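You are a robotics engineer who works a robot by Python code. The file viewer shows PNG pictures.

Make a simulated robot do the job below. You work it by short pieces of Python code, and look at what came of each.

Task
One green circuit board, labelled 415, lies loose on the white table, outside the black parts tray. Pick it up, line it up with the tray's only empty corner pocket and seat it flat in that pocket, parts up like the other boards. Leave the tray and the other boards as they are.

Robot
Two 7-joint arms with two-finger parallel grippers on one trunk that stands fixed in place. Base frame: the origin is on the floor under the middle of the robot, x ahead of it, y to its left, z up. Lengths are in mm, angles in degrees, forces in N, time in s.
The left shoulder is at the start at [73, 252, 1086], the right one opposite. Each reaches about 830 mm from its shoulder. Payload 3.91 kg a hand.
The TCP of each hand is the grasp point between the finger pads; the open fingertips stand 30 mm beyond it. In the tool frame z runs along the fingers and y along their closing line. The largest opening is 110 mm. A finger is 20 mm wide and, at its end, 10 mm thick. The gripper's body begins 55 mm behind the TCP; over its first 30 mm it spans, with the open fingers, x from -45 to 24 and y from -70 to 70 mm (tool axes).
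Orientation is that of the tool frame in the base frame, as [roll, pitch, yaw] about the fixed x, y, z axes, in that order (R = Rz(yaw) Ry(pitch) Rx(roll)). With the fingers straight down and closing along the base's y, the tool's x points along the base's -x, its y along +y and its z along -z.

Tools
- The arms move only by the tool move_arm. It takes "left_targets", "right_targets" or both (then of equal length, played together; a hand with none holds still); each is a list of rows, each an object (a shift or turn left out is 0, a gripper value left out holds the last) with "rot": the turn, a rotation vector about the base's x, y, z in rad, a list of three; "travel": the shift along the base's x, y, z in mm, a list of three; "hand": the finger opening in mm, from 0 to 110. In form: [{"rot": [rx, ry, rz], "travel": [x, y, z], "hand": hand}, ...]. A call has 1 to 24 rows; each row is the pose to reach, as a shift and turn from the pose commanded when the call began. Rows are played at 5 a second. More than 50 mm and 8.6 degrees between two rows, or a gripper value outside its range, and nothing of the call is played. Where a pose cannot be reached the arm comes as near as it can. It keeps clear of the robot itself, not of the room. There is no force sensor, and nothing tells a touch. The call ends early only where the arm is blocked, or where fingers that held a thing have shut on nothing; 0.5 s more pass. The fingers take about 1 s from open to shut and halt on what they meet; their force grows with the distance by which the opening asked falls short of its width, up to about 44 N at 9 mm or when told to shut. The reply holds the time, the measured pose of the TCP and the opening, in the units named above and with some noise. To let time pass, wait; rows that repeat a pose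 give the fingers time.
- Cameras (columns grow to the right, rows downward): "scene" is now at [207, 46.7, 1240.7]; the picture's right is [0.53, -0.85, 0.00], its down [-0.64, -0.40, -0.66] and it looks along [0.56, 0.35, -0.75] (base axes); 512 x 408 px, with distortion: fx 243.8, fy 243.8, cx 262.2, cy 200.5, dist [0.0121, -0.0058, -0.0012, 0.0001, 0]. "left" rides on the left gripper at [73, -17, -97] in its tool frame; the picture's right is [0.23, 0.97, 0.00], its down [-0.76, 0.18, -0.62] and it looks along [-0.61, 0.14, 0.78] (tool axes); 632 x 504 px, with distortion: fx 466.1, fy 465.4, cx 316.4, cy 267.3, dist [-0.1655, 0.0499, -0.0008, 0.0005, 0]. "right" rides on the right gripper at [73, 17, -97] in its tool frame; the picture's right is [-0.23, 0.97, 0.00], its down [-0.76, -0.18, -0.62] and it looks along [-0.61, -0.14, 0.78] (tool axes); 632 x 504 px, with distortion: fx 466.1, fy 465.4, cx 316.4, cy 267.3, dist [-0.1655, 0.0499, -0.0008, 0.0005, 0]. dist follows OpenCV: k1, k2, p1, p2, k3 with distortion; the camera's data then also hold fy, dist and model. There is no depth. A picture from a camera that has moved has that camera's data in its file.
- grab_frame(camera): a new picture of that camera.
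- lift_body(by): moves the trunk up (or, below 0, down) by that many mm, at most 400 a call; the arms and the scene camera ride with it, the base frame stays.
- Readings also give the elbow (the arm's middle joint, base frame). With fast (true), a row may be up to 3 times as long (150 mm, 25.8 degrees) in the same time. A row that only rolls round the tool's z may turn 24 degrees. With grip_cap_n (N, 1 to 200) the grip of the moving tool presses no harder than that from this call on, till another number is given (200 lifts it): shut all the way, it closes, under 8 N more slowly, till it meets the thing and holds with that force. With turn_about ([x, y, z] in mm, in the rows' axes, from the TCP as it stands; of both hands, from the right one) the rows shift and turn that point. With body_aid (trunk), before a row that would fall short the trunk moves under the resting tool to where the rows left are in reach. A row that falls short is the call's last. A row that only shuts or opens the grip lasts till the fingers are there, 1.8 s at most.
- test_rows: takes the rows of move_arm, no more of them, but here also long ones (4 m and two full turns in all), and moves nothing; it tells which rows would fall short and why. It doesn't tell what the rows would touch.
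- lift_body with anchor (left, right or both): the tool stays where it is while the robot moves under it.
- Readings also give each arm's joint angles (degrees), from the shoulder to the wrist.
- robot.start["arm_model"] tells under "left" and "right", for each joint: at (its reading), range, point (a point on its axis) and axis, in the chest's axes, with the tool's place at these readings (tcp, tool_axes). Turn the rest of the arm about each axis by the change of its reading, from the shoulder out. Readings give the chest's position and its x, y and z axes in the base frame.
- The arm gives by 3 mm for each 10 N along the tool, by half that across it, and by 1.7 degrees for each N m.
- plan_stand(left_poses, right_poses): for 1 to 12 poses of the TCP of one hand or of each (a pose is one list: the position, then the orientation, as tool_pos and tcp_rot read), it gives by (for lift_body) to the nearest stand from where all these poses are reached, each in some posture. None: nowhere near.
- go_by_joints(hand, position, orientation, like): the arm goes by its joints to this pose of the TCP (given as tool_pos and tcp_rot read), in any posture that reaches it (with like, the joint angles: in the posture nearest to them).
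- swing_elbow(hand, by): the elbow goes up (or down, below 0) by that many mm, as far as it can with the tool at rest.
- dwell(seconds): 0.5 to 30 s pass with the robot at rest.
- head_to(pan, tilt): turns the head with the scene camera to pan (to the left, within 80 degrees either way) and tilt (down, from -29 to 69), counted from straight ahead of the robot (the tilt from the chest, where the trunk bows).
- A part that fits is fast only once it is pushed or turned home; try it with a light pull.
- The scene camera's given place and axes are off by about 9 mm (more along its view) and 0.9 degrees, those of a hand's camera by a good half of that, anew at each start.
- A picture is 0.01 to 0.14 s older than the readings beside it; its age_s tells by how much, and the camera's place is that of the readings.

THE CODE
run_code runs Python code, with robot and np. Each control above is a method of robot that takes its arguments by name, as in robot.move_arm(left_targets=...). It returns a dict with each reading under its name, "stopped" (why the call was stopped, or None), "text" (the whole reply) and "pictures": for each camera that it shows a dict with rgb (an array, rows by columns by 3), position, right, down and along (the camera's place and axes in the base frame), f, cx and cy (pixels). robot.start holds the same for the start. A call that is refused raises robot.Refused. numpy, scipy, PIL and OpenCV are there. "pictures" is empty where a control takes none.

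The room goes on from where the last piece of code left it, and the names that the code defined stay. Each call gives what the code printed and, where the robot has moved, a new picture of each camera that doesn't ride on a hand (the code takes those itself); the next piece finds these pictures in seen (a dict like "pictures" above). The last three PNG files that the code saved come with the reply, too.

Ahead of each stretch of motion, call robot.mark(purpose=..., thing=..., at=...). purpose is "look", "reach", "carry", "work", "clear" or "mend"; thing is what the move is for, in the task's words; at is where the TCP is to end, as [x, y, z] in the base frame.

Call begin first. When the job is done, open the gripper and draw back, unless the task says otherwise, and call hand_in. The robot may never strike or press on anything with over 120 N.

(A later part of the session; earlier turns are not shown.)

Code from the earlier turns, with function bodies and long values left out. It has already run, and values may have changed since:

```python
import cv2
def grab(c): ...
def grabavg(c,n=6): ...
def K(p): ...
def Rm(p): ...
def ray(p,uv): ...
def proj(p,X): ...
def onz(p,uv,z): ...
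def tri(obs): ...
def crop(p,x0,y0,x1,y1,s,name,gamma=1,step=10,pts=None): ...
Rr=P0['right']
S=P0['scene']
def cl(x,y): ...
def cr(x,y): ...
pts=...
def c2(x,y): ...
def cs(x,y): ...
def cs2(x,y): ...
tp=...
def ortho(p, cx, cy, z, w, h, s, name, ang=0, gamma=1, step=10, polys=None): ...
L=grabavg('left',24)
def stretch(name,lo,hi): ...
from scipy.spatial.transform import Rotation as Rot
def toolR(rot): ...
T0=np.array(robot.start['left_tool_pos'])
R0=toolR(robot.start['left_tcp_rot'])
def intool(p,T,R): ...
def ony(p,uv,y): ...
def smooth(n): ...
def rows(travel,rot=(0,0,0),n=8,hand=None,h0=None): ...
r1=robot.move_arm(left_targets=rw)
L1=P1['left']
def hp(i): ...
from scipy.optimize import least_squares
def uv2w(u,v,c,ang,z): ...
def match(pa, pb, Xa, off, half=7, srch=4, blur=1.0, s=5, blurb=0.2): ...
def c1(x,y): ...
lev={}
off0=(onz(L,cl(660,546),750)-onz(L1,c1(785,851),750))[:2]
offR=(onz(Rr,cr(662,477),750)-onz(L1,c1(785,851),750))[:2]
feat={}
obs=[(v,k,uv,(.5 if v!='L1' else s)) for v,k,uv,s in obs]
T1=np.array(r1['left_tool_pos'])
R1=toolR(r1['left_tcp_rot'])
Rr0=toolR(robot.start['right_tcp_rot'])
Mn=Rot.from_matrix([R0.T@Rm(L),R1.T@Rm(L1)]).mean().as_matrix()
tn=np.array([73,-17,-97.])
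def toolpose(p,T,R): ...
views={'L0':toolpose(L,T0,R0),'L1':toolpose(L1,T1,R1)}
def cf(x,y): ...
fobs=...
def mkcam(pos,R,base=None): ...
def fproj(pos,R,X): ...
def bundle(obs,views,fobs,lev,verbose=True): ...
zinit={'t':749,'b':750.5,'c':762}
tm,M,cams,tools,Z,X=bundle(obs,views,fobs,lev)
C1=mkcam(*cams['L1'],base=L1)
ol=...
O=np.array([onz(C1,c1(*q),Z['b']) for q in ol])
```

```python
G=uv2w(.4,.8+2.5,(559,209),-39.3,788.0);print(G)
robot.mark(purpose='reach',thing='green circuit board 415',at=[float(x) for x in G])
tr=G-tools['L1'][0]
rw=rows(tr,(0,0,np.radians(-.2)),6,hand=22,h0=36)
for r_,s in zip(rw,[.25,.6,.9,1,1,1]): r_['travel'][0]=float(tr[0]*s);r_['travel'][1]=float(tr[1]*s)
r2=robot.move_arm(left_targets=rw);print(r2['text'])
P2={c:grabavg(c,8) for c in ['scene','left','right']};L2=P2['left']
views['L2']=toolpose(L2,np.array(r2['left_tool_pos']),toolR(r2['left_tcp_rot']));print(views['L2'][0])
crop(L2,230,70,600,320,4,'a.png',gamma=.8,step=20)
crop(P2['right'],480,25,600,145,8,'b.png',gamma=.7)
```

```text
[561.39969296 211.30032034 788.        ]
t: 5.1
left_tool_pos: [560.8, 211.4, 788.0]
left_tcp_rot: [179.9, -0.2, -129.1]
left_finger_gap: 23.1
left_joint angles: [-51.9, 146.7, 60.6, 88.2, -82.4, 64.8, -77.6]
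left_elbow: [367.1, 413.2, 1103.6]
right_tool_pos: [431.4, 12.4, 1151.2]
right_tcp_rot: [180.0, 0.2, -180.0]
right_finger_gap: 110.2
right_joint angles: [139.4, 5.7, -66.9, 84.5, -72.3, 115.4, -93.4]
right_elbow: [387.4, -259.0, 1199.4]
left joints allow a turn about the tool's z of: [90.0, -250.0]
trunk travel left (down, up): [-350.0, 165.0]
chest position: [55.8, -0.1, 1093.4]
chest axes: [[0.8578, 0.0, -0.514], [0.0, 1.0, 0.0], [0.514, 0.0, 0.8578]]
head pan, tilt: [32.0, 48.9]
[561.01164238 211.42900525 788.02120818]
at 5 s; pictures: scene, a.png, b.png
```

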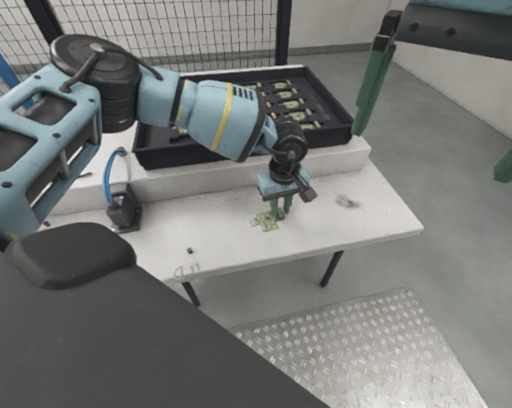

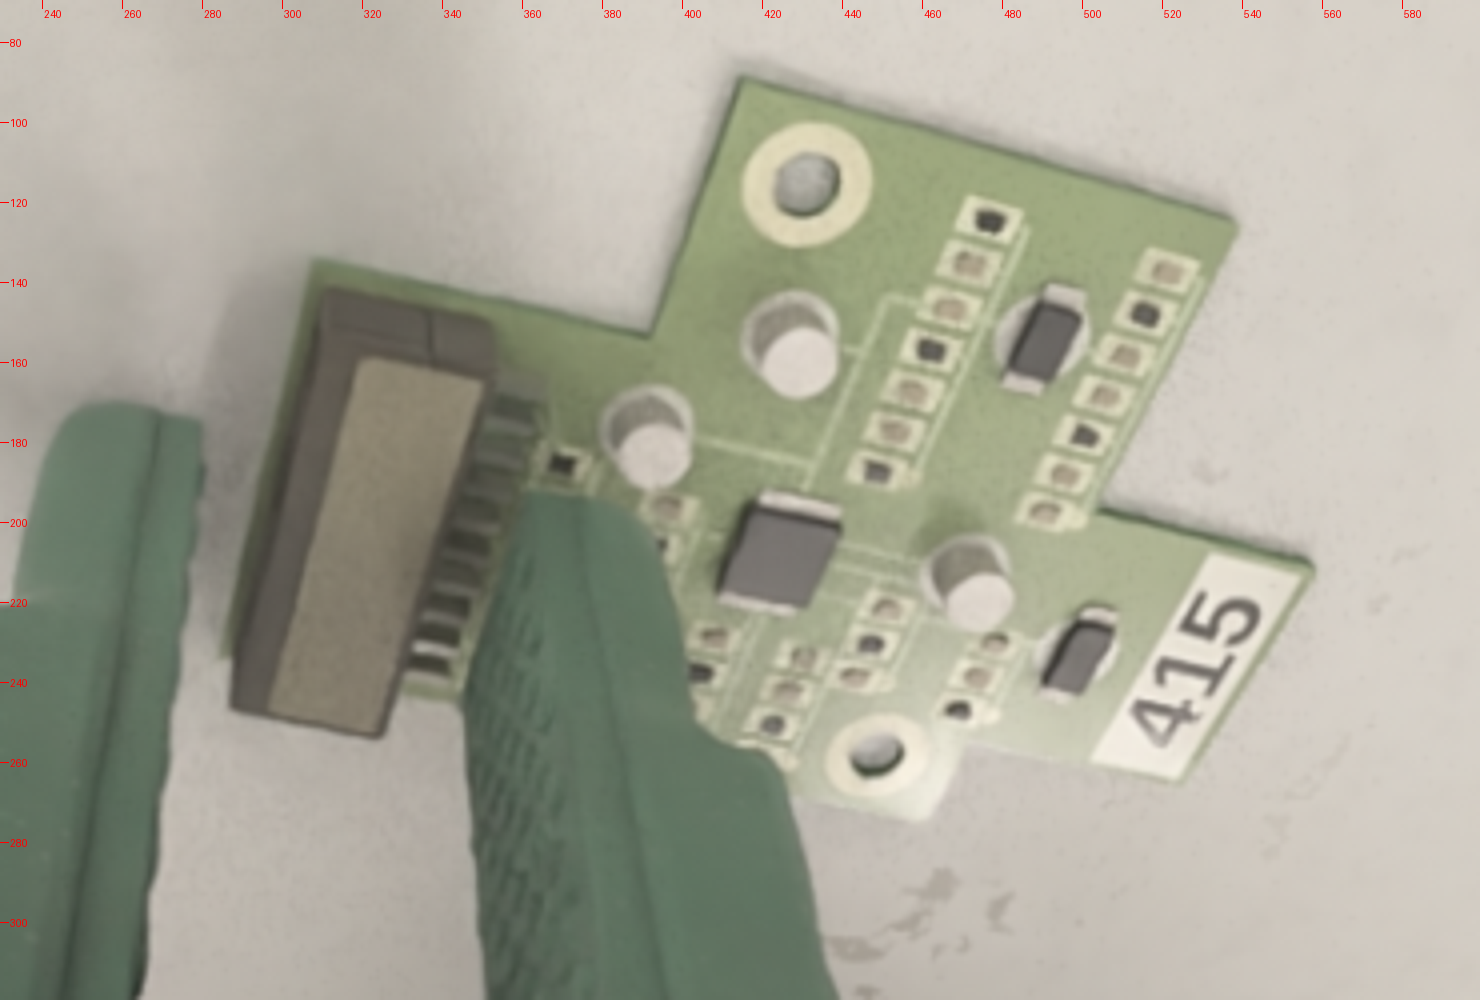

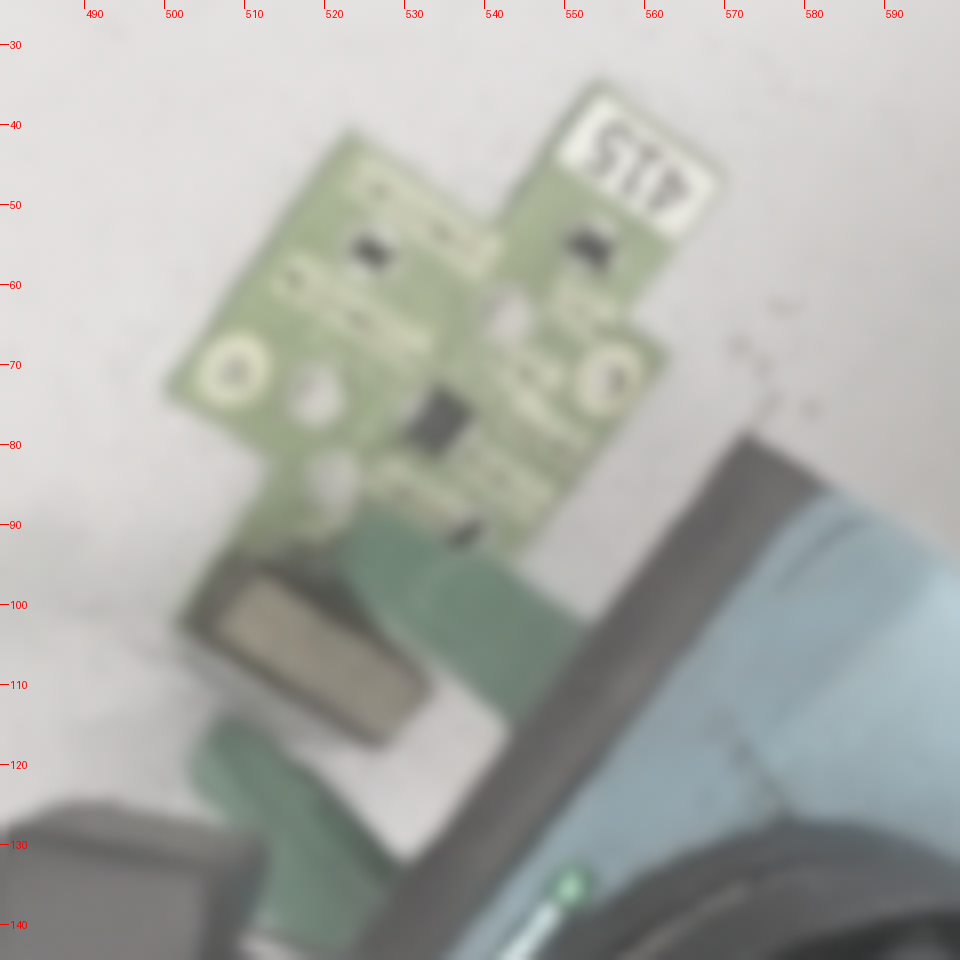

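```python
def camat(p,T,R): return mkcam(T+R@tm,R@M,base=p)
C2=camat(L2,*views['L2'])
def c2b(x,y): return (230+x/4-.5,70+y/4-.5)
obs2=list(obs)
def bo(x,y): return uv2w((x-605)/11,-(y-440)/11,(531,228),-39.3,Z['b'])
cand={k:(X[k],feat[k][2]) for k in ['t1','t2','t3','ring1','ring2','lab','in1']}
for i,xy in enumerate([(544,763),(544,645),(544,526),(382,722),(382,604),(382,526),(362,305),(478,357),(534,247),(813,468)]):
    k='s%d'%i;cand[k]=(bo(*xy),3);lev[k]='s';obs2.append(('L1',k,proj(C1,cand[k][0])[0],.2))
zinit['s']=751
for k,(Xk,h) in cand.items():
    m=match(C1,C2,Xk,(0,0),half=h,srch=2,blur=.15,s=8,blurb=.3)
    print(k,None if m is None else (round(m[2],2),m[3].round(2)))
    if m is not None and m[2]>.8: obs2.append(('L2',k,m[1]+(np.array([o[2] for o in obs2 if o[0]=='L1' and o[1]==k][0])-m[0])*1.3,.25))
for k,xy in {'conA':(486,381),'conB':(376,733),'conC':(266,709),'conD':(362,357),'c2':(740,78),'tab1':(1316,566),'tab2':(1181,783),'c3':(927,823)}.items(): obs2.append(('L2',k,np.array(c2b(*xy)),.5))
fobs2=fobs+[(1,-1,23.1,c2b(204,419)),(1,1,23.1,c2b(530,488))]
tm,M,cams,tools,Z,X=bundle(obs2,views,fobs2,lev)
print(tools['L2'][0],'tip above board top',tools['L2'][0][2]-30-Z['b'])
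for k in ['conA','conB','conC','conD']: print(k,(tools['L2'][1].T@(X[k]-tools['L2'][0])).round(1))
```

```text
t1 (np.float32(0.97), array([-1.17, -0.71,  0.  ]))
t2 (np.float32(0.98), array([-1.09, -0.69,  0.  ]))
t3 (np.float32(0.97), array([-1.16, -0.57,  0.  ]))
ring1 (np.float32(0.98), array([-1.19, -0.36,  0.  ]))
ring2 (np.float32(0.55), array([-1.1 , -0.45,  0.  ]))
lab (np.float32(0.94), array([-1.12, -0.46,  0.  ]))
in1 (np.float32(0.97), array([-1.27, -0.3 ,  0.  ]))
s0 (np.float32(0.96), array([-1.19, -0.26,  0.  ]))
s1 (np.float32(0.92), array([-1.1 , -0.37,  0.  ]))
s2 (np.float32(0.94), array([-1.17, -0.4 ,  0.  ]))
s3 (np.float32(0.9), array([-1.06, -0.5 ,  0.  ]))
s4 (np.float32(0.94), array([-1.15, -0.45,  0.  ]))
s5 (np.float32(0.86), array([-1.12, -0.34,  0.  ]))
s6 (np.float32(0.65), array([-1.1 , -0.65,  0.  ]))
s7 (np.float32(0.88), array([-1.24, -0.54,  0.  ]))
s8 (np.float32(0.81), array([-1.36, -0.56,  0.  ]))
s9 (np.float32(0.68), array([-1.2 , -0.24,  0.  ]))
cost 27.964112497683484 126
mount [ 0.85  0.63  4.72 -0.01 -0.12  0.01] [0.36 0.26 0.54 0.09 0.12 0.08]
right [-6.82 -1.46  3.19  0.02  0.56  0.41] finger [-0.38  0.83 -0.02]
[[ 0.07 -0.11  0.02 -0.02 -0.01  0.  ]
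 [-0.47  0.14 -0.26  0.    0.02 -0.03]
 [ 0.55  0.01  0.16 -0.   -0.02  0.01]]
{'b': np.float64(751.9304864030922), 'c': np.float64(761.7416023516766), 's': np.float64(751.7007061037208), 't': np.float64(750.7792902544279)} [0.97113607 1.12761771 1.00001033 0.90808778]
fing res [ 0.1  0.1  0.4  0.   0.3 -0.4 -0.1  0.3 -0.3 -0.5 -0.  -0.1  0.3 -0.2
 -0.3  0.5 -0.3  0.2]
[561.5653317  211.43556041 788.181824  ] tip above board top 6.251337598240411
conA [19.1  6.2 26.5]
conB [-12.6   6.   26.4]
conC [-12.5  -3.   26.4]
conD [19.  -2.6 26.5]
at 5 s; pictures: none, as the robot has not moved
```

```python
robot.mark(purpose='reach',thing='green circuit board 415',at=[561,211.8,786.8])
t=[-.45,.4,-1.3]
r3=robot.move_arm(left_targets=[{'travel':t,'hand':19},{'travel':t,'hand':0}],grip_cap_n=15);print(r3['text'])
L3=grabavg('left',8)
views['L3']=toolpose(L3,np.array(r3['left_tool_pos']),toolR(r3['left_tcp_rot']));print(views['L3'][0])
crop(L3,230,70,600,320,4,'a.png',gamma=.8,step=20)
```

```text
t: 6.3
left_tool_pos: [561.9, 211.7, 786.0]
left_tcp_rot: [179.9, -0.2, -129.1]
left_finger_gap: 12.1
left_joint angles: [-52.0, 146.7, 60.5, 88.1, -82.4, 64.7, -77.6]
left_elbow: [367.1, 411.6, 1104.7]
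right_tool_pos: [431.6, 12.5, 1150.9]
right_tcp_rot: [180.0, 0.1, -180.0]
right_finger_gap: 110.2
right_joint angles: [139.4, 5.7, -66.9, 84.5, -72.3, 115.4, -93.4]
right_elbow: [387.4, -259.0, 1199.4]
left joints allow a turn about the tool's z of: [90.0, -250.0]
trunk travel left (down, up): [-350.0, 165.0]
chest position: [55.9, -0.1, 1093.4]
chest axes: [[0.8577, 0.0, -0.5141], [0.0, 1.0, 0.0], [0.5141, 0.0, 0.8577]]
head pan, tilt: [32.0, 48.9]
[561.50708061 211.37140759 785.67996236]
at 6 s; pictures: scene, a.png
```

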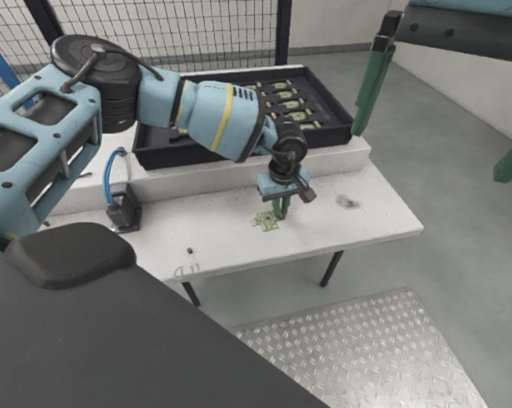

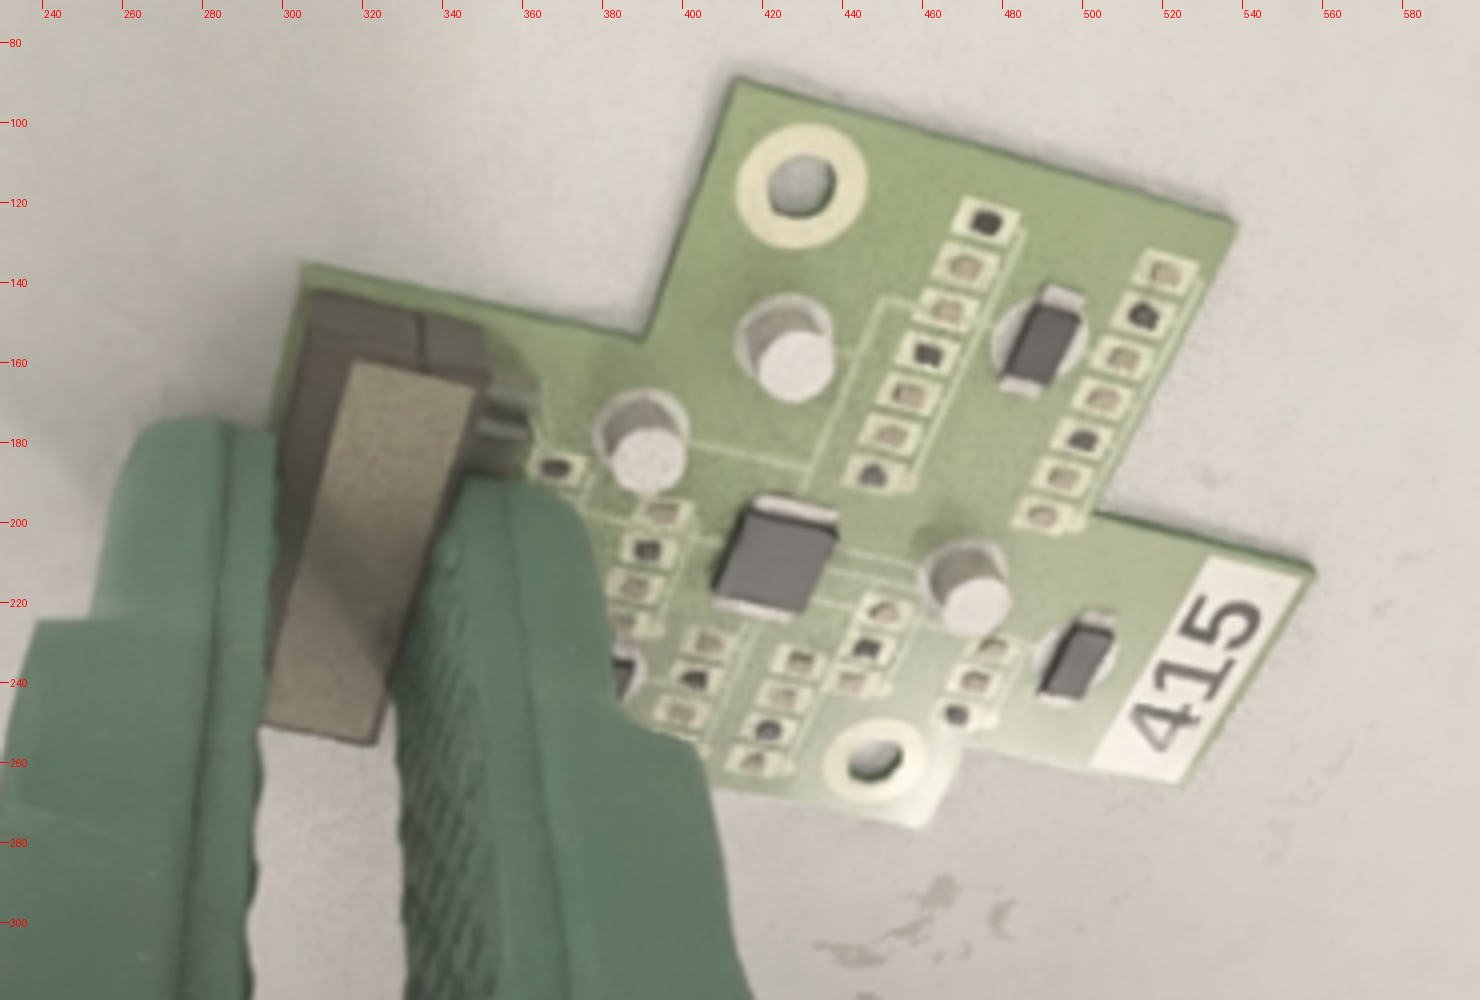

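```python
C0=mkcam(*cams['L0'],base=L);C1=mkcam(*cams['L1'],base=L1);CR=mkcam(*cams['R0'],base=Rr)
known=[(bo(597,426)+[0,0,1.5],cs2(447,381)),(np.mean([X[k] for k in ['conA','conB','conC','conD']],0),cs2(641,292)),
(onz(C0,(526/2-.25,109/2-.25),755),(571/3-.33,752/3-.33)),(onz(C0,(1236/2-.25,31/2-.25),755),(143/3-.33,672/3-.33)),
(onz(CR,(549/2,533/2),750.8),(1271/3-.33,685/3-.33)),(onz(CR,(808/2,459/2),750.8),(1048/3-.33,611/3-.33))]
pairs=[(c2(*a),cs(*b)) for a,b in tp.values()]+[((1113/2,313/2),(279/3-.33,524/3-.33)),((908/2,456/2),cs(50,548))]
def sc(x): return mkcam(S['position']+x[:3],Rot.from_rotvec(np.radians(x[3:])).as_matrix()@Rm(S),base=S)
def rs(x):
    c=sc(x);r=[x[:3]/6,x[3:]/.55]
    for P_,uv in known: r.append((proj(c,P_)[0]-uv)/.7)
    for a,b in pairs[:-1]:
        P_=tri([(C0,a),(c,b)])[0];r.append((proj(c,P_)[0]-b)/.3)
    return np.concatenate(r)
s=least_squares(rs,np.zeros(6),diff_step=None,loss='soft_l1');print(s.x.round(2),s.fun.round(1));CS=sc(s.x)
for k,(a,b) in zip(list(tp)+['cable','rim'],pairs): print(k,tri([(C0,a),(CS,b)]))
c=onz(L,c2(800,360),853)
pk=[(-49.8,17.9),(-26.3,17.9),(-26.3,28.8),(19,29),(46.5,27),(47,-14.3),(20.5,-33.5),(-49.3,-10),(57.3,15.5),(57.3,-2.5)]
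pkuv=[proj(L,uv2w(u,v,c,-46,853))[0] for u,v in pk]
for z in (860,870,880): print(z,np.array([onz(C0,q,z)[:2] for q in pkuv]).round(1).tolist())
```

```text
[ -7.14 -11.47  14.96   0.03  -0.52   0.78] [-1.2 -1.9  2.5  0.1 -0.9  1.4 -0.  -0.  -0.3 -0.1 -0.4  1.3 -0.1  0.9
 -0.8 -0.6  2.3  0.6  0.1 -0.3  0.3 -0.7  0.2 -0.5 -0.1  0.3 -0.1  0.1
  0.1 -0.2  0.  -0.1  0.1 -0.1]
chip10 (array([607.11352422, 551.34731791, 867.59326711]), [array([ 0. , -0.2]), array([ 0. , -0.1])])
chip11 (array([685.96965514, 472.97020339, 866.47753575]), [array([ 0.1, -0.5]), array([ 0.1, -0.2])])
con01 (array([663.68639723, 401.30175287, 872.95743578]), [array([ 0.1, -0.3]), array([ 0.1, -0.1])])
con10 (array([635.30204315, 529.73952324, 874.38079072]), [array([-0. ,  0.2]), array([-0. ,  0.1])])
con11 (array([715.62622969, 452.09288349, 872.96499746]), [array([-0. ,  0.1]), array([-0.,  0.])])
con20 (array([684.05177623, 579.7279753 , 875.83268986]), [array([ 0. , -0.1]), array([ 0. , -0.1])])
pockTabFar (array([538.70405615, 547.28100811, 870.37780369]), [array([ 0. , -0.1]), array([ 0., -0.])])
cable (array([356.81402194, 644.55843139, 832.93255367]), [array([ 0.1, -0.1]), array([ 0., -0.])])
rim (array([427.10087038, 537.09451359, 905.02756004]), [array([-0.3,  1. ]), array([-0.3,  0.3])])
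860 [[547.4, 553.1], [563.4, 536.7], [571.0, 544.0], [601.8, 512.5], [619.0, 491.9], [590.4, 463.6], [559.0, 469.2], [528.2, 533.9], [618.3, 476.6], [605.7, 464.4]]
870 [[539.4, 548.3], [554.9, 532.2], [562.3, 539.4], [592.4, 508.7], [609.2, 488.6], [581.3, 461.0], [550.6, 466.4], [520.6, 529.5], [608.5, 473.6], [596.1, 461.7]]
880 [[531.3, 543.4], [546.4, 527.8], [553.7, 534.8], [583.0, 504.8], [599.3, 485.2], [572.1, 458.4], [542.3, 463.6], [513.0, 525.1], [598.6, 470.7], [586.6, 459.1]]
at 6 s; pictures: none, as the robot has not moved
```

```python
from scipy.interpolate import PchipInterpolator
def path(wp,n,rot=(0,0,0)):
    wp=np.array(wp,float);d=np.r_[0,np.cumsum(np.linalg.norm(np.diff(wp,axis=0),axis=1))];f=PchipInterpolator(d/d[-1],wp)
    return [{'travel':[float(x) for x in f(s)],'rot':[float(x*max(0,(s-.1)/.9)) for x in rot]} for s in smooth(n)]
rw=path([(0,0,0),(0,0,25),(1,10,85),(5,50,158),(14,130,200),(24,220,202),(29.5,271.8,180)],18,(0,0,np.radians(-6.2)))
tt=robot.test_rows(left_targets=rw)['text'];print(tt)
if 'every row' in tt:
    robot.mark(purpose='carry',thing='green circuit board 415',at=[591,483,901])
    r4=robot.move_arm(left_targets=rw);print(r4['text'])
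    L4=grabavg('left',12)
    views['L4']=toolpose(L4,np.array(r4['left_tool_pos']),toolR(r4['left_tcp_rot']));print(views['L4'][0])
    crop(L4,0,0,632,504,2,'a.png',gamma=.6,step=50)
    crop(L4,230,70,600,320,4,'b.png',gamma=.6,step=20)
```

```text
every row is in reach
t: 10.2
left_tool_pos: [591.0, 483.8, 966.9]
left_tcp_rot: [179.8, 0.2, -135.2]
left_finger_gap: 12.1
left_joint angles: [-37.1, 126.8, 64.6, 65.4, -75.4, 88.8, -126.2]
left_elbow: [279.8, 502.3, 1157.0]
right_tool_pos: [431.5, 12.5, 1151.0]
right_tcp_rot: [180.0, 0.1, -180.0]
right_finger_gap: 110.2
right_joint angles: [139.1, 5.8, -67.0, 84.7, -72.4, 115.2, -93.4]
right_elbow: [383.9, -256.9, 1200.3]
left joints allow a turn about the tool's z of: [40.0, -300.0]
trunk travel left (down, up): [-350.0, 165.0]
chest position: [56.2, -0.4, 1096.2]
chest axes: [[0.8588, 0.0, -0.5124], [0.0, 1.0, 0.0], [0.5124, 0.0, 0.8588]]
head pan, tilt: [32.0, 48.9]
[590.99474985 482.8773256  967.34299869]
at 10 s; pictures: scene, a.png, b.png
```

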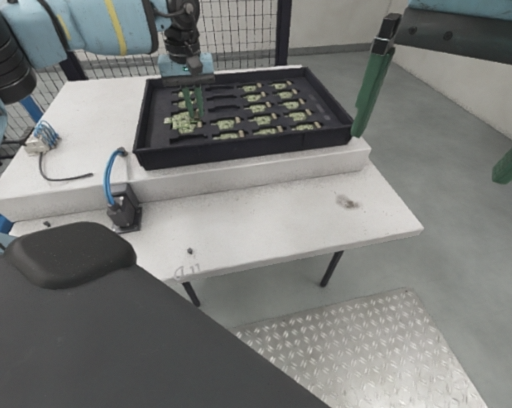

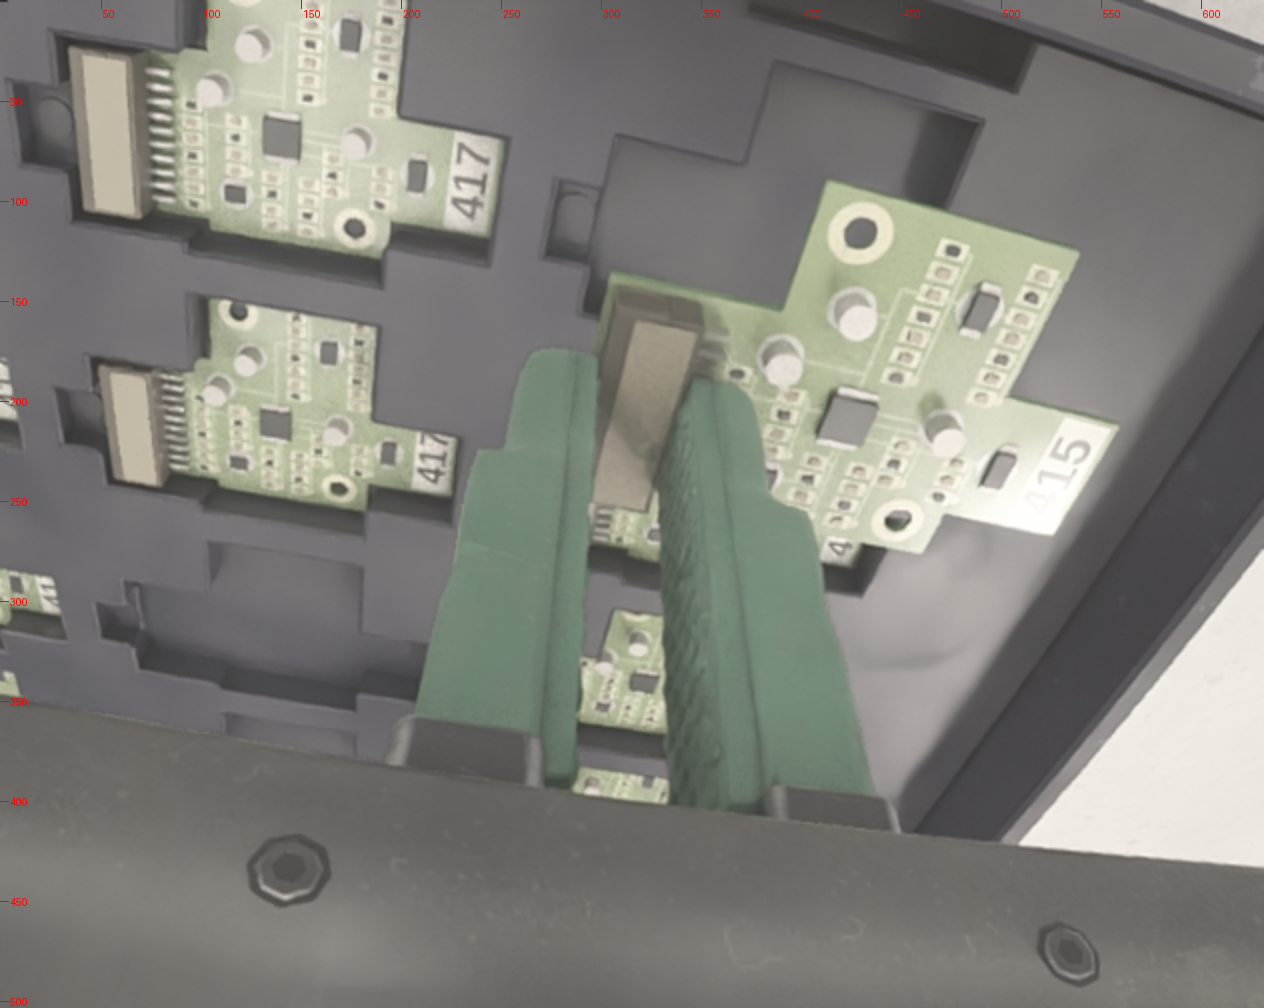

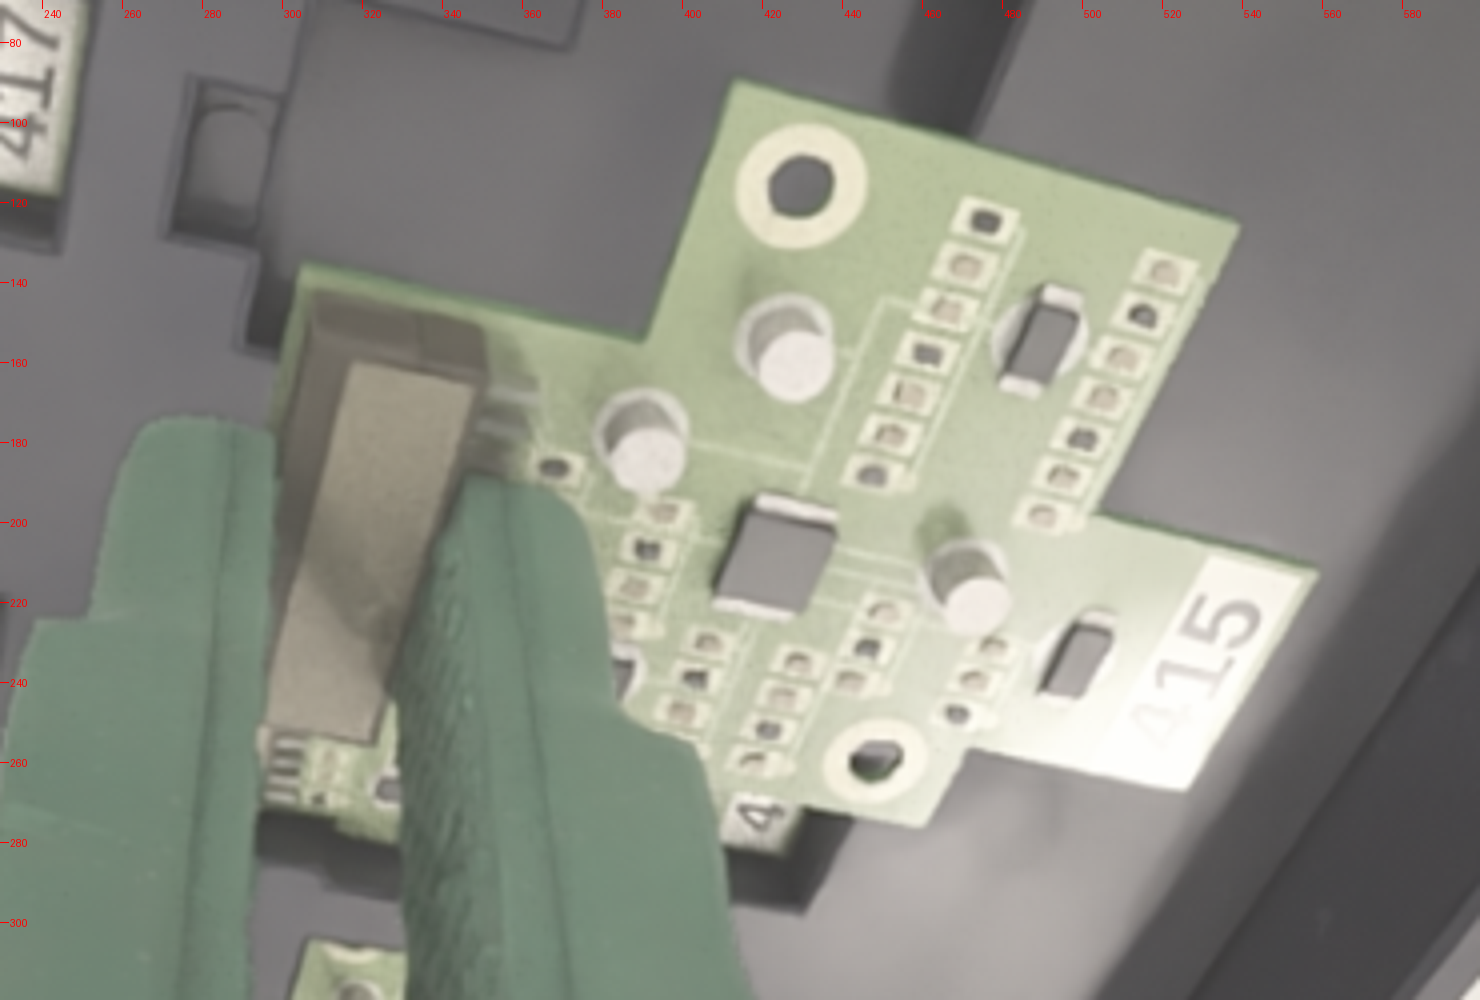

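```python
C4=camat(L4,*views['L4'])
crop(L4,260,15,510,175,6,'a.png',gamma=.6);stretch('a.png',50,150)
crop(L4,0,0,270,280,5,'b.png',gamma=.6)
ortho(C4,600,490,870,280,170,5,'c.png',ang=-45.3,gamma=.6)
```

```text
at 10 s; pictures: a.png, b.png, c.png
```

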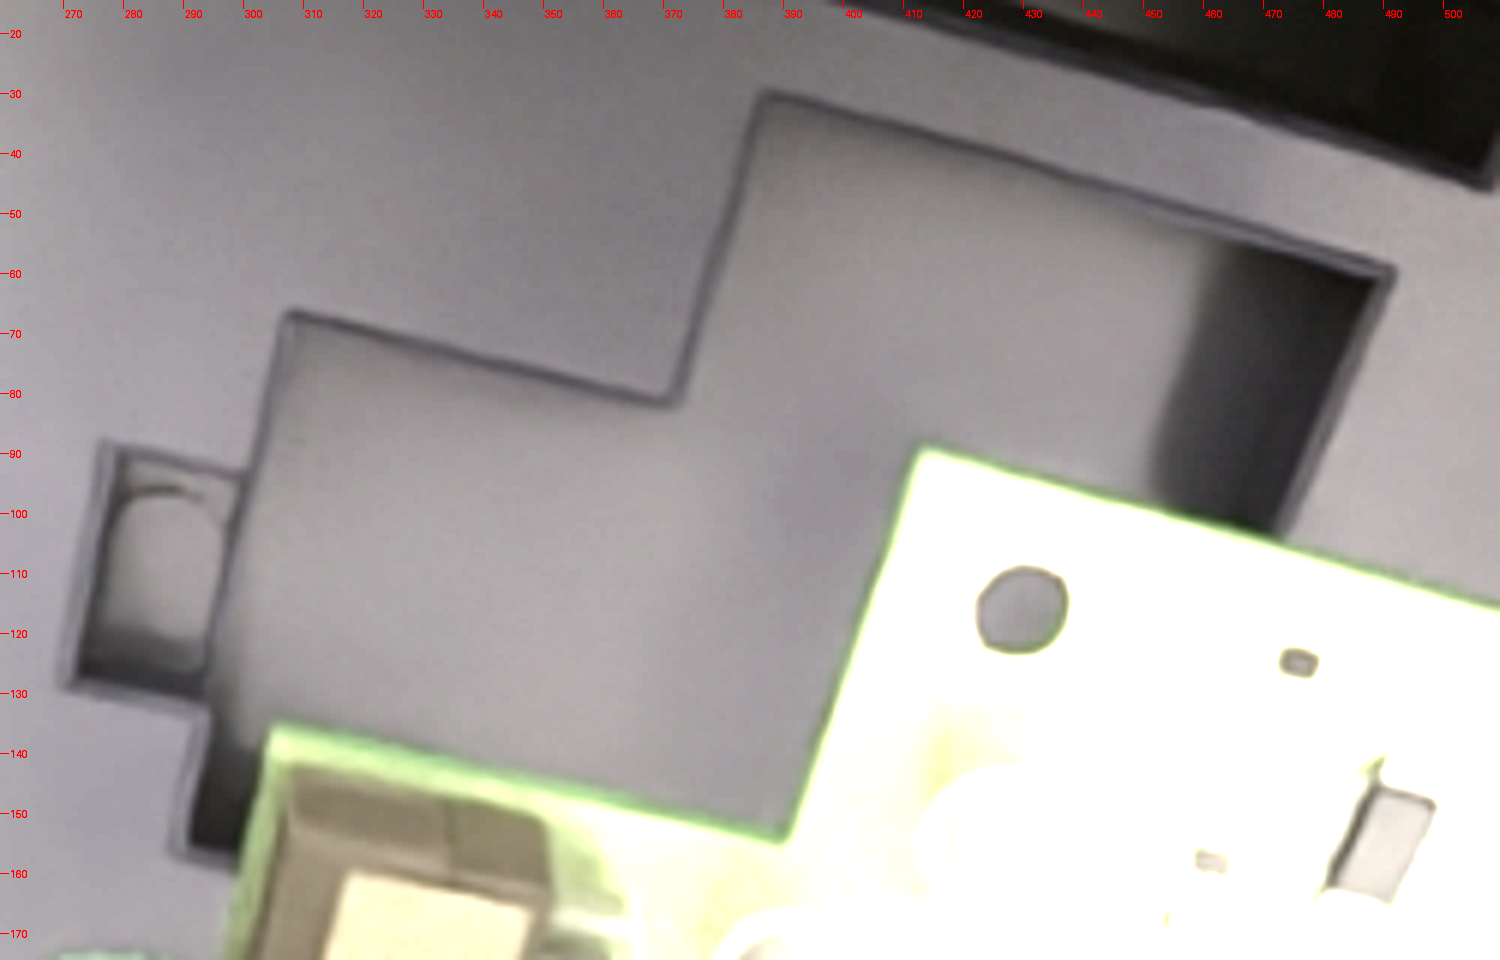

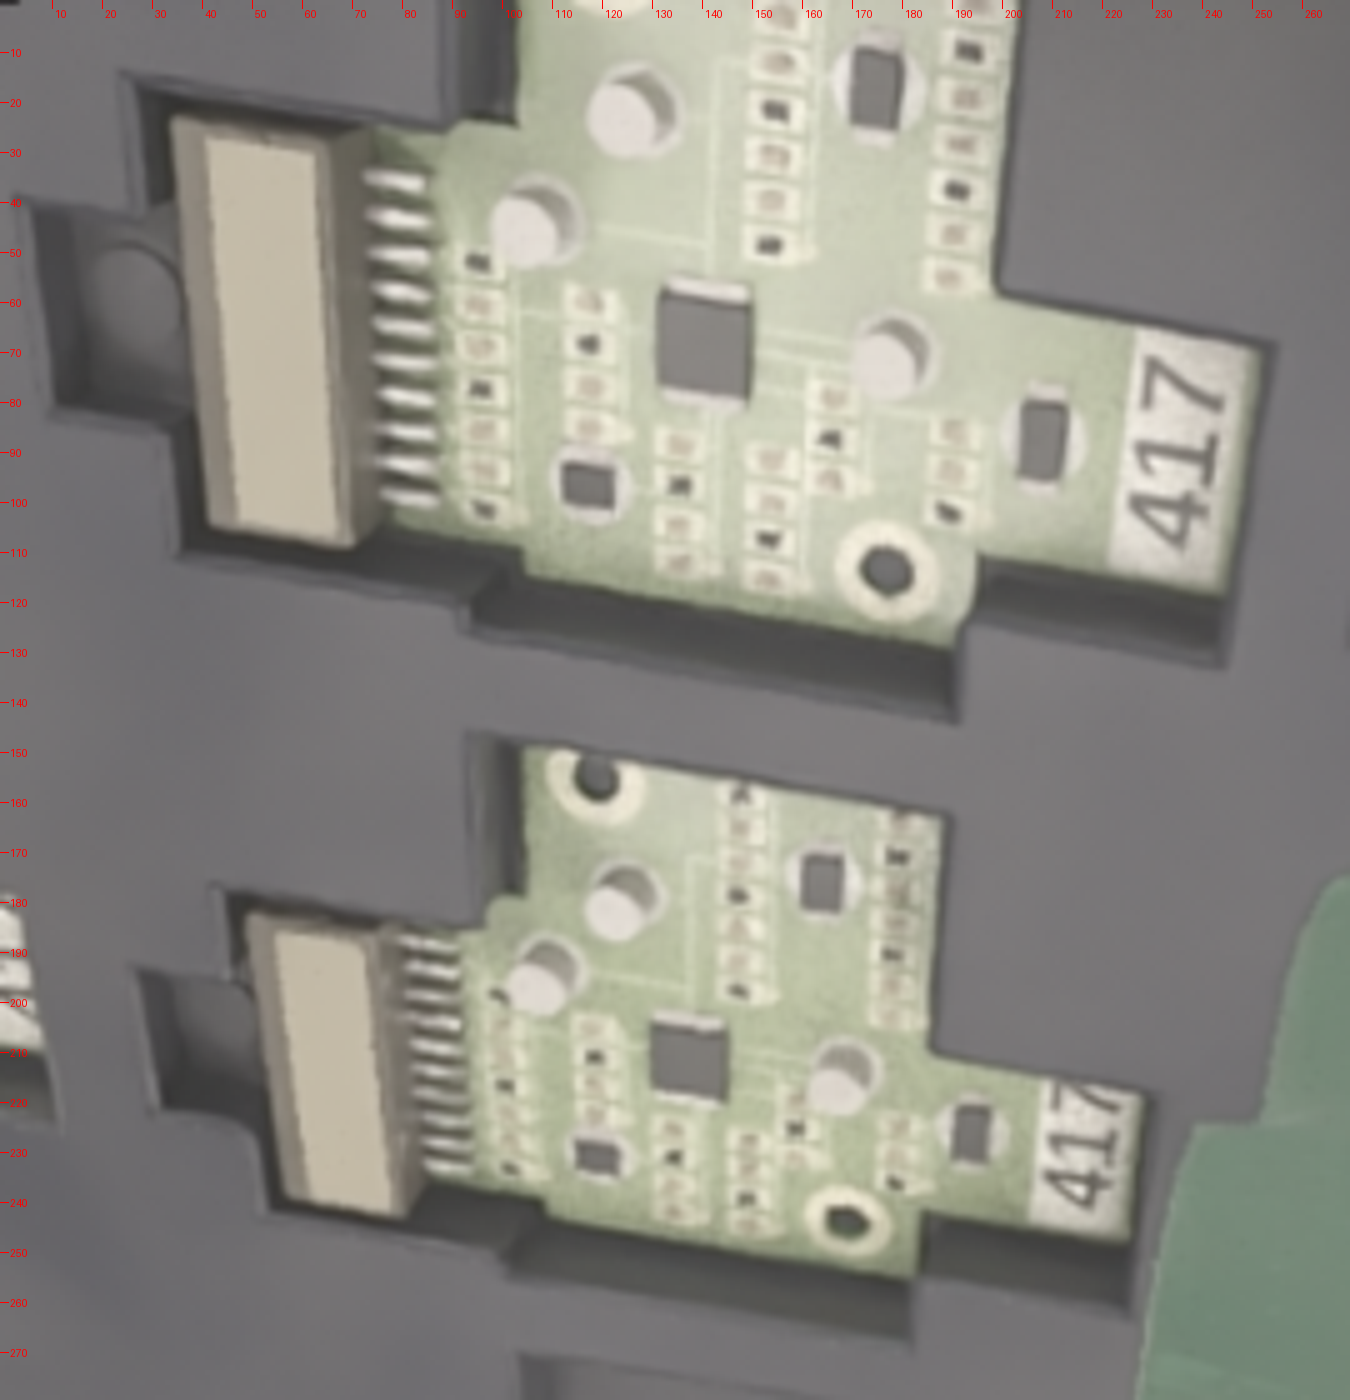

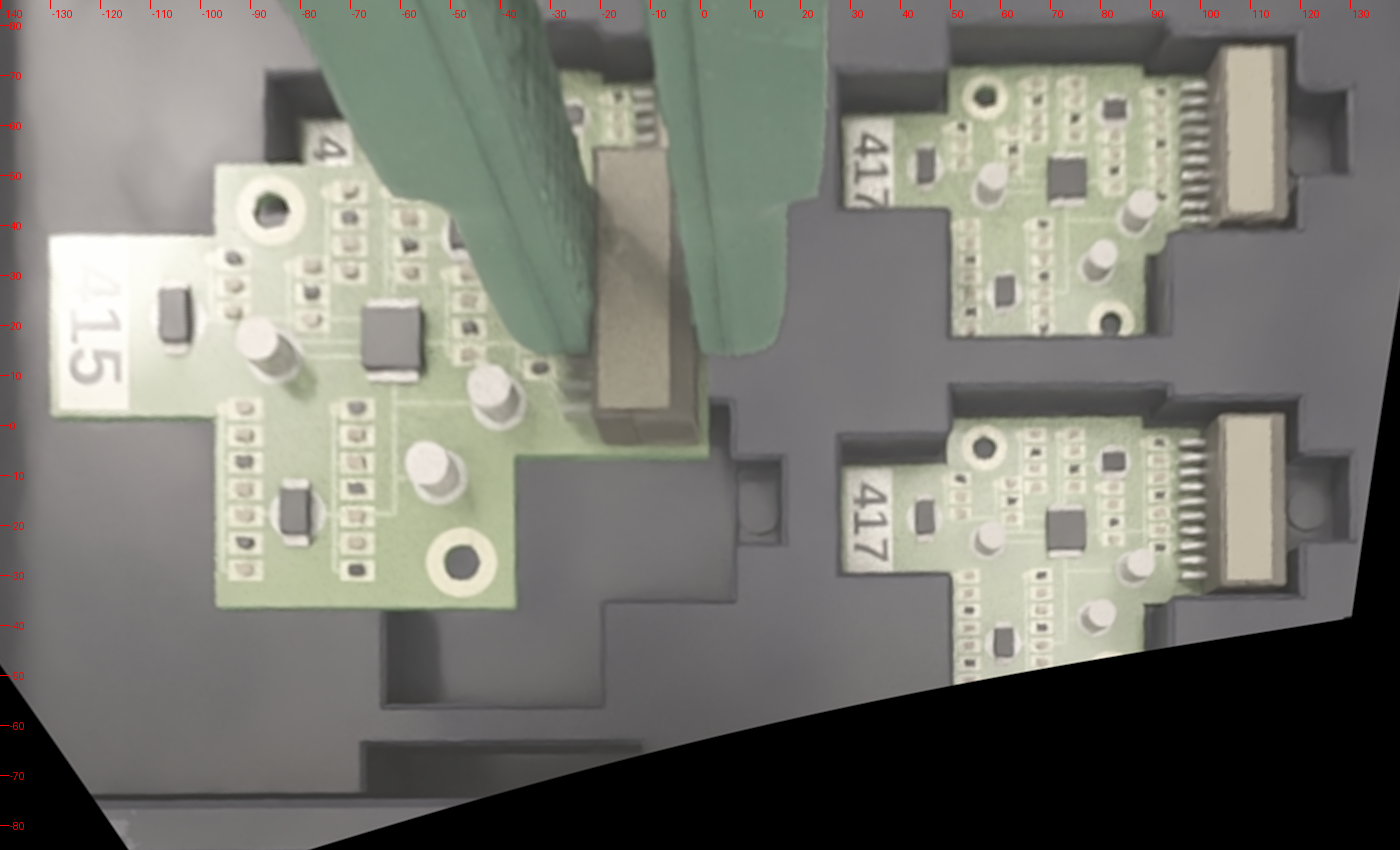

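```python
m1=[(820,368),(767,507),(1050,328),(992,467),(874,796),(770,712),(664,810),(427,493),(343,756),(527,592),(581,747),(874,222)]
nb=[(775,109),(768,245),(969,50),(957,189),(948,512),(830,438),(768,539),(478,261),(484,509),(589,343),(679,485),None]
nb2=[(738,894),(738,990),(897,857),(892,954),(895,1183),(795,1128),(747,1198),(499,994),(510,1168),(594,1056),(673,1156),(740,794)]
hb=[(927,353),(872,474),(1143,315),(1082,438),(957,713),(867,647),(768,728),(553,467),None,(647,549),(694,678),(986,220)]
def Rz(a): return Rot.from_euler('z',a,degrees=True).as_matrix()
org=np.array([559,209,Z['b']])
def tomodel(q,dz=0): return Rz(39.3)@(onz(C1,c1(*q),Z['b']+dz)-org)
MP=np.array([tomodel(q) for q in m1]);MO=np.array([tomodel(q) for q in ol]);print(MO.round(1)[:,:2].tolist())
def fitboard(cam,uvs,x0,tilt=False):
    idx=[i for i,q in enumerate(uvs) if q is not None];U=np.array([uvs[i] for i in idx])
    def pose(x): return x[:3],Rz(x[3])@(Rot.from_rotvec(np.radians([x[4],x[5],0])).as_matrix() if tilt else np.eye(3))
    def f(x):
        t,R=pose(x);return (proj(cam,MP[idx]@R.T+t)-U).ravel()
    s=least_squares(f,list(x0)+([0,0] if tilt else []));print('fit',s.x.round(2),'rms',s.fun.std().round(2));return pose(s.x)
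c5=lambda x,y:(x/5-.5,y/5-.5)
cv_=lambda f,l:[None if q is None else f(*q) for q in l]
tN,RN=fitboard(C4,cv_(c5,nb),[660,400,862,-45]);fitboard(C4,cv_(c5,nb),[660,400,862,-45],True)
tN2,RN2=fitboard(C4,cv_(c5,nb2),[710,450,862,-45])
tH,RH=fitboard(C4,cv_(c2b,hb),[590,480,930,-45]);fitboard(C4,cv_(c2b,hb),[590,480,930,-45],True)
c6=lambda x,y:(260+x/6-.5,15+y/6-.5)
pc={'neckN':(287,314),'in':(677,404),'lobeR':(763,93),'lobeL':(1390,271),'neckF':(178,853),'notchN':(106,446),'notchF':(66,684)}
for k,i in [('neckN',5),('neckF',4),('notchN',9),('notchF',8)]: print(k,tri([(C4,c6(*pc[k])),(C0,pkuv[i])]))
print('chip',tri([(C4,c5(705,345)),(C0,c2(316,549))]),'con',tri([(C4,c5(272,340)),(C0,c2(187,645))]),tri([(C4,c5(1225,667)),(C0,c2(549,538))]),tri([(C4,c5(958,720)),(C0,c2(478,605))]))
def tuv(Pw): return (Rz(45.3)@(np.array(Pw)-[600,490,0]).T).T
print('held',tuv(MO@RH.T+tH).round(1).tolist())
print('nb',tuv(MO@RN.T+tN).round(1).tolist())
for z in (868,870,872):
    print(z,{k:tuv(onz(C4,c6(*q),z))[:2].round(1).tolist() for k,q in pc.items()})
    print('   nb',[tuv(onz(C4,c5(*q),z))[:2].round(1).tolist() for q in [(126,74),(176,556),(464,630),(958,720),(1225,667),(1276,343)]])
    print('   nb2',[tuv(onz(C4,c5(*q),z))[:2].round(1).tolist() for q in [(216,886),(268,1213),(502,1276),(912,1342),(1131,1316),(1157,1094),(952,813),(469,731)]])
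```

```text
[[7.4, -17.7], [-18.7, -17.6], [-18.3, -37.6], [-58.4, -38.0], [-58.5, -12.4], [-80.2, -12.5], [-80.5, 11.6], [-59.0, 12.0], [-58.7, 21.2], [-18.1, 20.9], [-18.1, 18.6], [7.2, 18.6]]
fit [665.26 400.52 864.17 -44.47] rms 0.13
fit [ 6.6550e+02  4.0054e+02  8.6390e+02 -4.4470e+01  4.8000e-01 -4.4000e-01] rms 0.11
fit [716.89 451.21 864.1  -44.56] rms 0.15
fit [588.77 480.18 932.79 -45.17] rms 0.2
fit [ 5.8880e+02  4.8007e+02  9.3318e+02 -4.5090e+01 -4.6000e-01 -2.9000e-01] rms 0.14
neckN (array([579.62633551, 460.14757939, 871.74893263]), [array([0.5, 0.8]), array([-0.3, -0.1])])
neckF (array([607.33751486, 488.10628834, 871.94854745]), [array([-0.2, -0.4]), array([0.1, 0.1])])
notchN (array([594.74552306, 461.07224635, 871.42907396]), [array([0.4, 0.6]), array([-0.2, -0.1])])
notchF (array([606.76171258, 473.17586882, 871.74172322]), [array([-0.1, -0.1]), array([0.1, 0. ])])
chip (array([639.50354379, 423.48807352, 863.25844745]), [array([0.1, 0.1]), array([-0.,  0.])]) con (array([665.29093243, 401.46420239, 872.03869383]), [array([-0.1, -0.1]), array([ 0., -0.])]) (array([617.3564157 , 468.18699697, 871.26219399]), [array([-1. , -1.5]), array([0.6, 0.2])]) (array([639.87894273, 459.00902261, 871.41588781]), [array([-1.4, -1.8]), array([0.8, 0.2])])
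held [[6.5, -32.6, 932.8], [-19.6, -32.6, 932.8], [-19.1, -52.5, 932.8], [-59.3, -53.0, 932.8], [-59.4, -27.5, 932.8], [-81.0, -27.6, 932.8], [-81.4, -3.4, 932.8], [-60.0, -3.0, 932.8], [-59.6, 6.1, 932.8], [-19.1, 6.0, 932.8], [-19.0, 3.6, 932.8], [6.2, 3.7, 932.8]]
nb [[117.1, -34.1, 864.2], [91.0, -34.5, 864.2], [91.7, -54.4, 864.2], [51.6, -55.4, 864.2], [51.2, -29.8, 864.2], [29.5, -30.2, 864.2], [28.9, -6.1, 864.2], [50.3, -5.4, 864.2], [50.5, 3.8, 864.2], [91.1, 4.1, 864.2], [91.2, 1.8, 864.2], [116.4, 2.1, 864.2]]
868 {'neckN': [7.0, -34.7], 'in': [-20.1, -35.0], 'lobeR': [-19.6, -56.0], 'lobeL': [-64.3, -56.2], 'neckF': [6.2, 5.9], 'notchN': [17.1, -23.2], 'notchF': [16.7, -5.4]}
   nb [[121.6, -34.0], [121.3, 6.7], [94.8, 9.0], [50.0, 8.9], [27.4, -1.0], [27.5, -29.6]]
   nb2 [[121.2, 40.3], [120.4, 80.2], [94.7, 83.0], [49.9, 81.9], [27.1, 72.9], [27.7, 44.5], [49.8, 18.2], [94.7, 18.9]]
870 {'neckN': [7.1, -35.3], 'in': [-19.8, -35.5], 'lobeR': [-19.3, -56.3], 'lobeL': [-63.5, -56.5], 'neckF': [6.3, 5.0], 'notchN': [17.1, -23.8], 'notchF': [16.7, -6.2]}
   nb [[120.5, -34.5], [120.2, 5.7], [94.0, 8.0], [49.7, 8.0], [27.3, -1.9], [27.4, -30.2]]
   nb2 [[120.1, 39.0], [119.3, 78.4], [93.9, 81.2], [49.6, 80.1], [27.0, 71.2], [27.5, 43.1], [49.5, 17.2], [93.9, 17.8]]
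872 {'neckN': [7.2, -35.8], 'in': [-19.4, -36.0], 'lobeR': [-18.9, -56.6], 'lobeL': [-62.6, -56.8], 'neckF': [6.4, 4.0], 'notchN': [17.1, -24.5], 'notchF': [16.7, -7.1]}
   nb [[119.4, -35.1], [119.1, 4.8], [93.1, 7.0], [49.3, 7.0], [27.1, -2.7], [27.3, -30.8]]
   nb2 [[118.9, 37.7], [118.2, 76.7], [93.0, 79.4], [49.2, 78.4], [26.9, 69.6], [27.4, 41.8], [49.1, 16.1], [93.1, 16.7]]
at 10 s; pictures: none, as the robot has not moved
```

```python
tr=Rz(-45.3)@np.array([-1.7,-1.9,-56.5]);print(tr)
robot.mark(purpose='carry',thing='green circuit board 415',at=[588.5,482.8,902.7])
rw=rows(tr,(0,0,np.radians(.4)),6)
r5=robot.move_arm(left_targets=rw);print(r5['text'])
L5=grabavg('left',12)
views['L5']=toolpose(L5,np.array(r5['left_tool_pos']),toolR(r5['left_tcp_rot']));print(views['L5'][0])
C5=camat(L5,*views['L5'])
crop(L5,230,60,600,310,4,'a.png',gamma=.6,step=20)
ortho(C5,600,490,872,280,170,5,'c.png',ang=-45.3,gamma=.6)
```

```text
[ -2.54629     -0.12809083 -56.5       ]
t: 11.7
left_tool_pos: [588.4, 483.6, 910.6]
left_tcp_rot: [-179.9, 0.0, -135.2]
left_finger_gap: 12.1
left_joint angles: [-41.5, 125.6, 62.2, 67.9, -75.4, 81.7, -125.3]
left_elbow: [284.9, 506.3, 1133.2]
right_tool_pos: [431.7, 12.6, 1150.9]
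right_tcp_rot: [180.0, 0.1, -180.0]
right_finger_gap: 110.2
right_joint angles: [139.1, 5.8, -67.0, 84.7, -72.4, 115.2, -93.4]
right_elbow: [383.9, -256.9, 1200.3]
left joints allow a turn about the tool's z of: [40.0, -300.0]
trunk travel left (down, up): [-350.0, 165.0]
chest position: [56.3, -0.3, 1096.2]
chest axes: [[0.8587, 0.0, -0.5125], [0.0, 1.0, -0.0001], [0.5125, 0.0001, 0.8587]]
head pan, tilt: [32.0, 48.9]
[588.10852154 483.31115723 910.61157665]
at 12 s; pictures: scene, a.png, c.png
```

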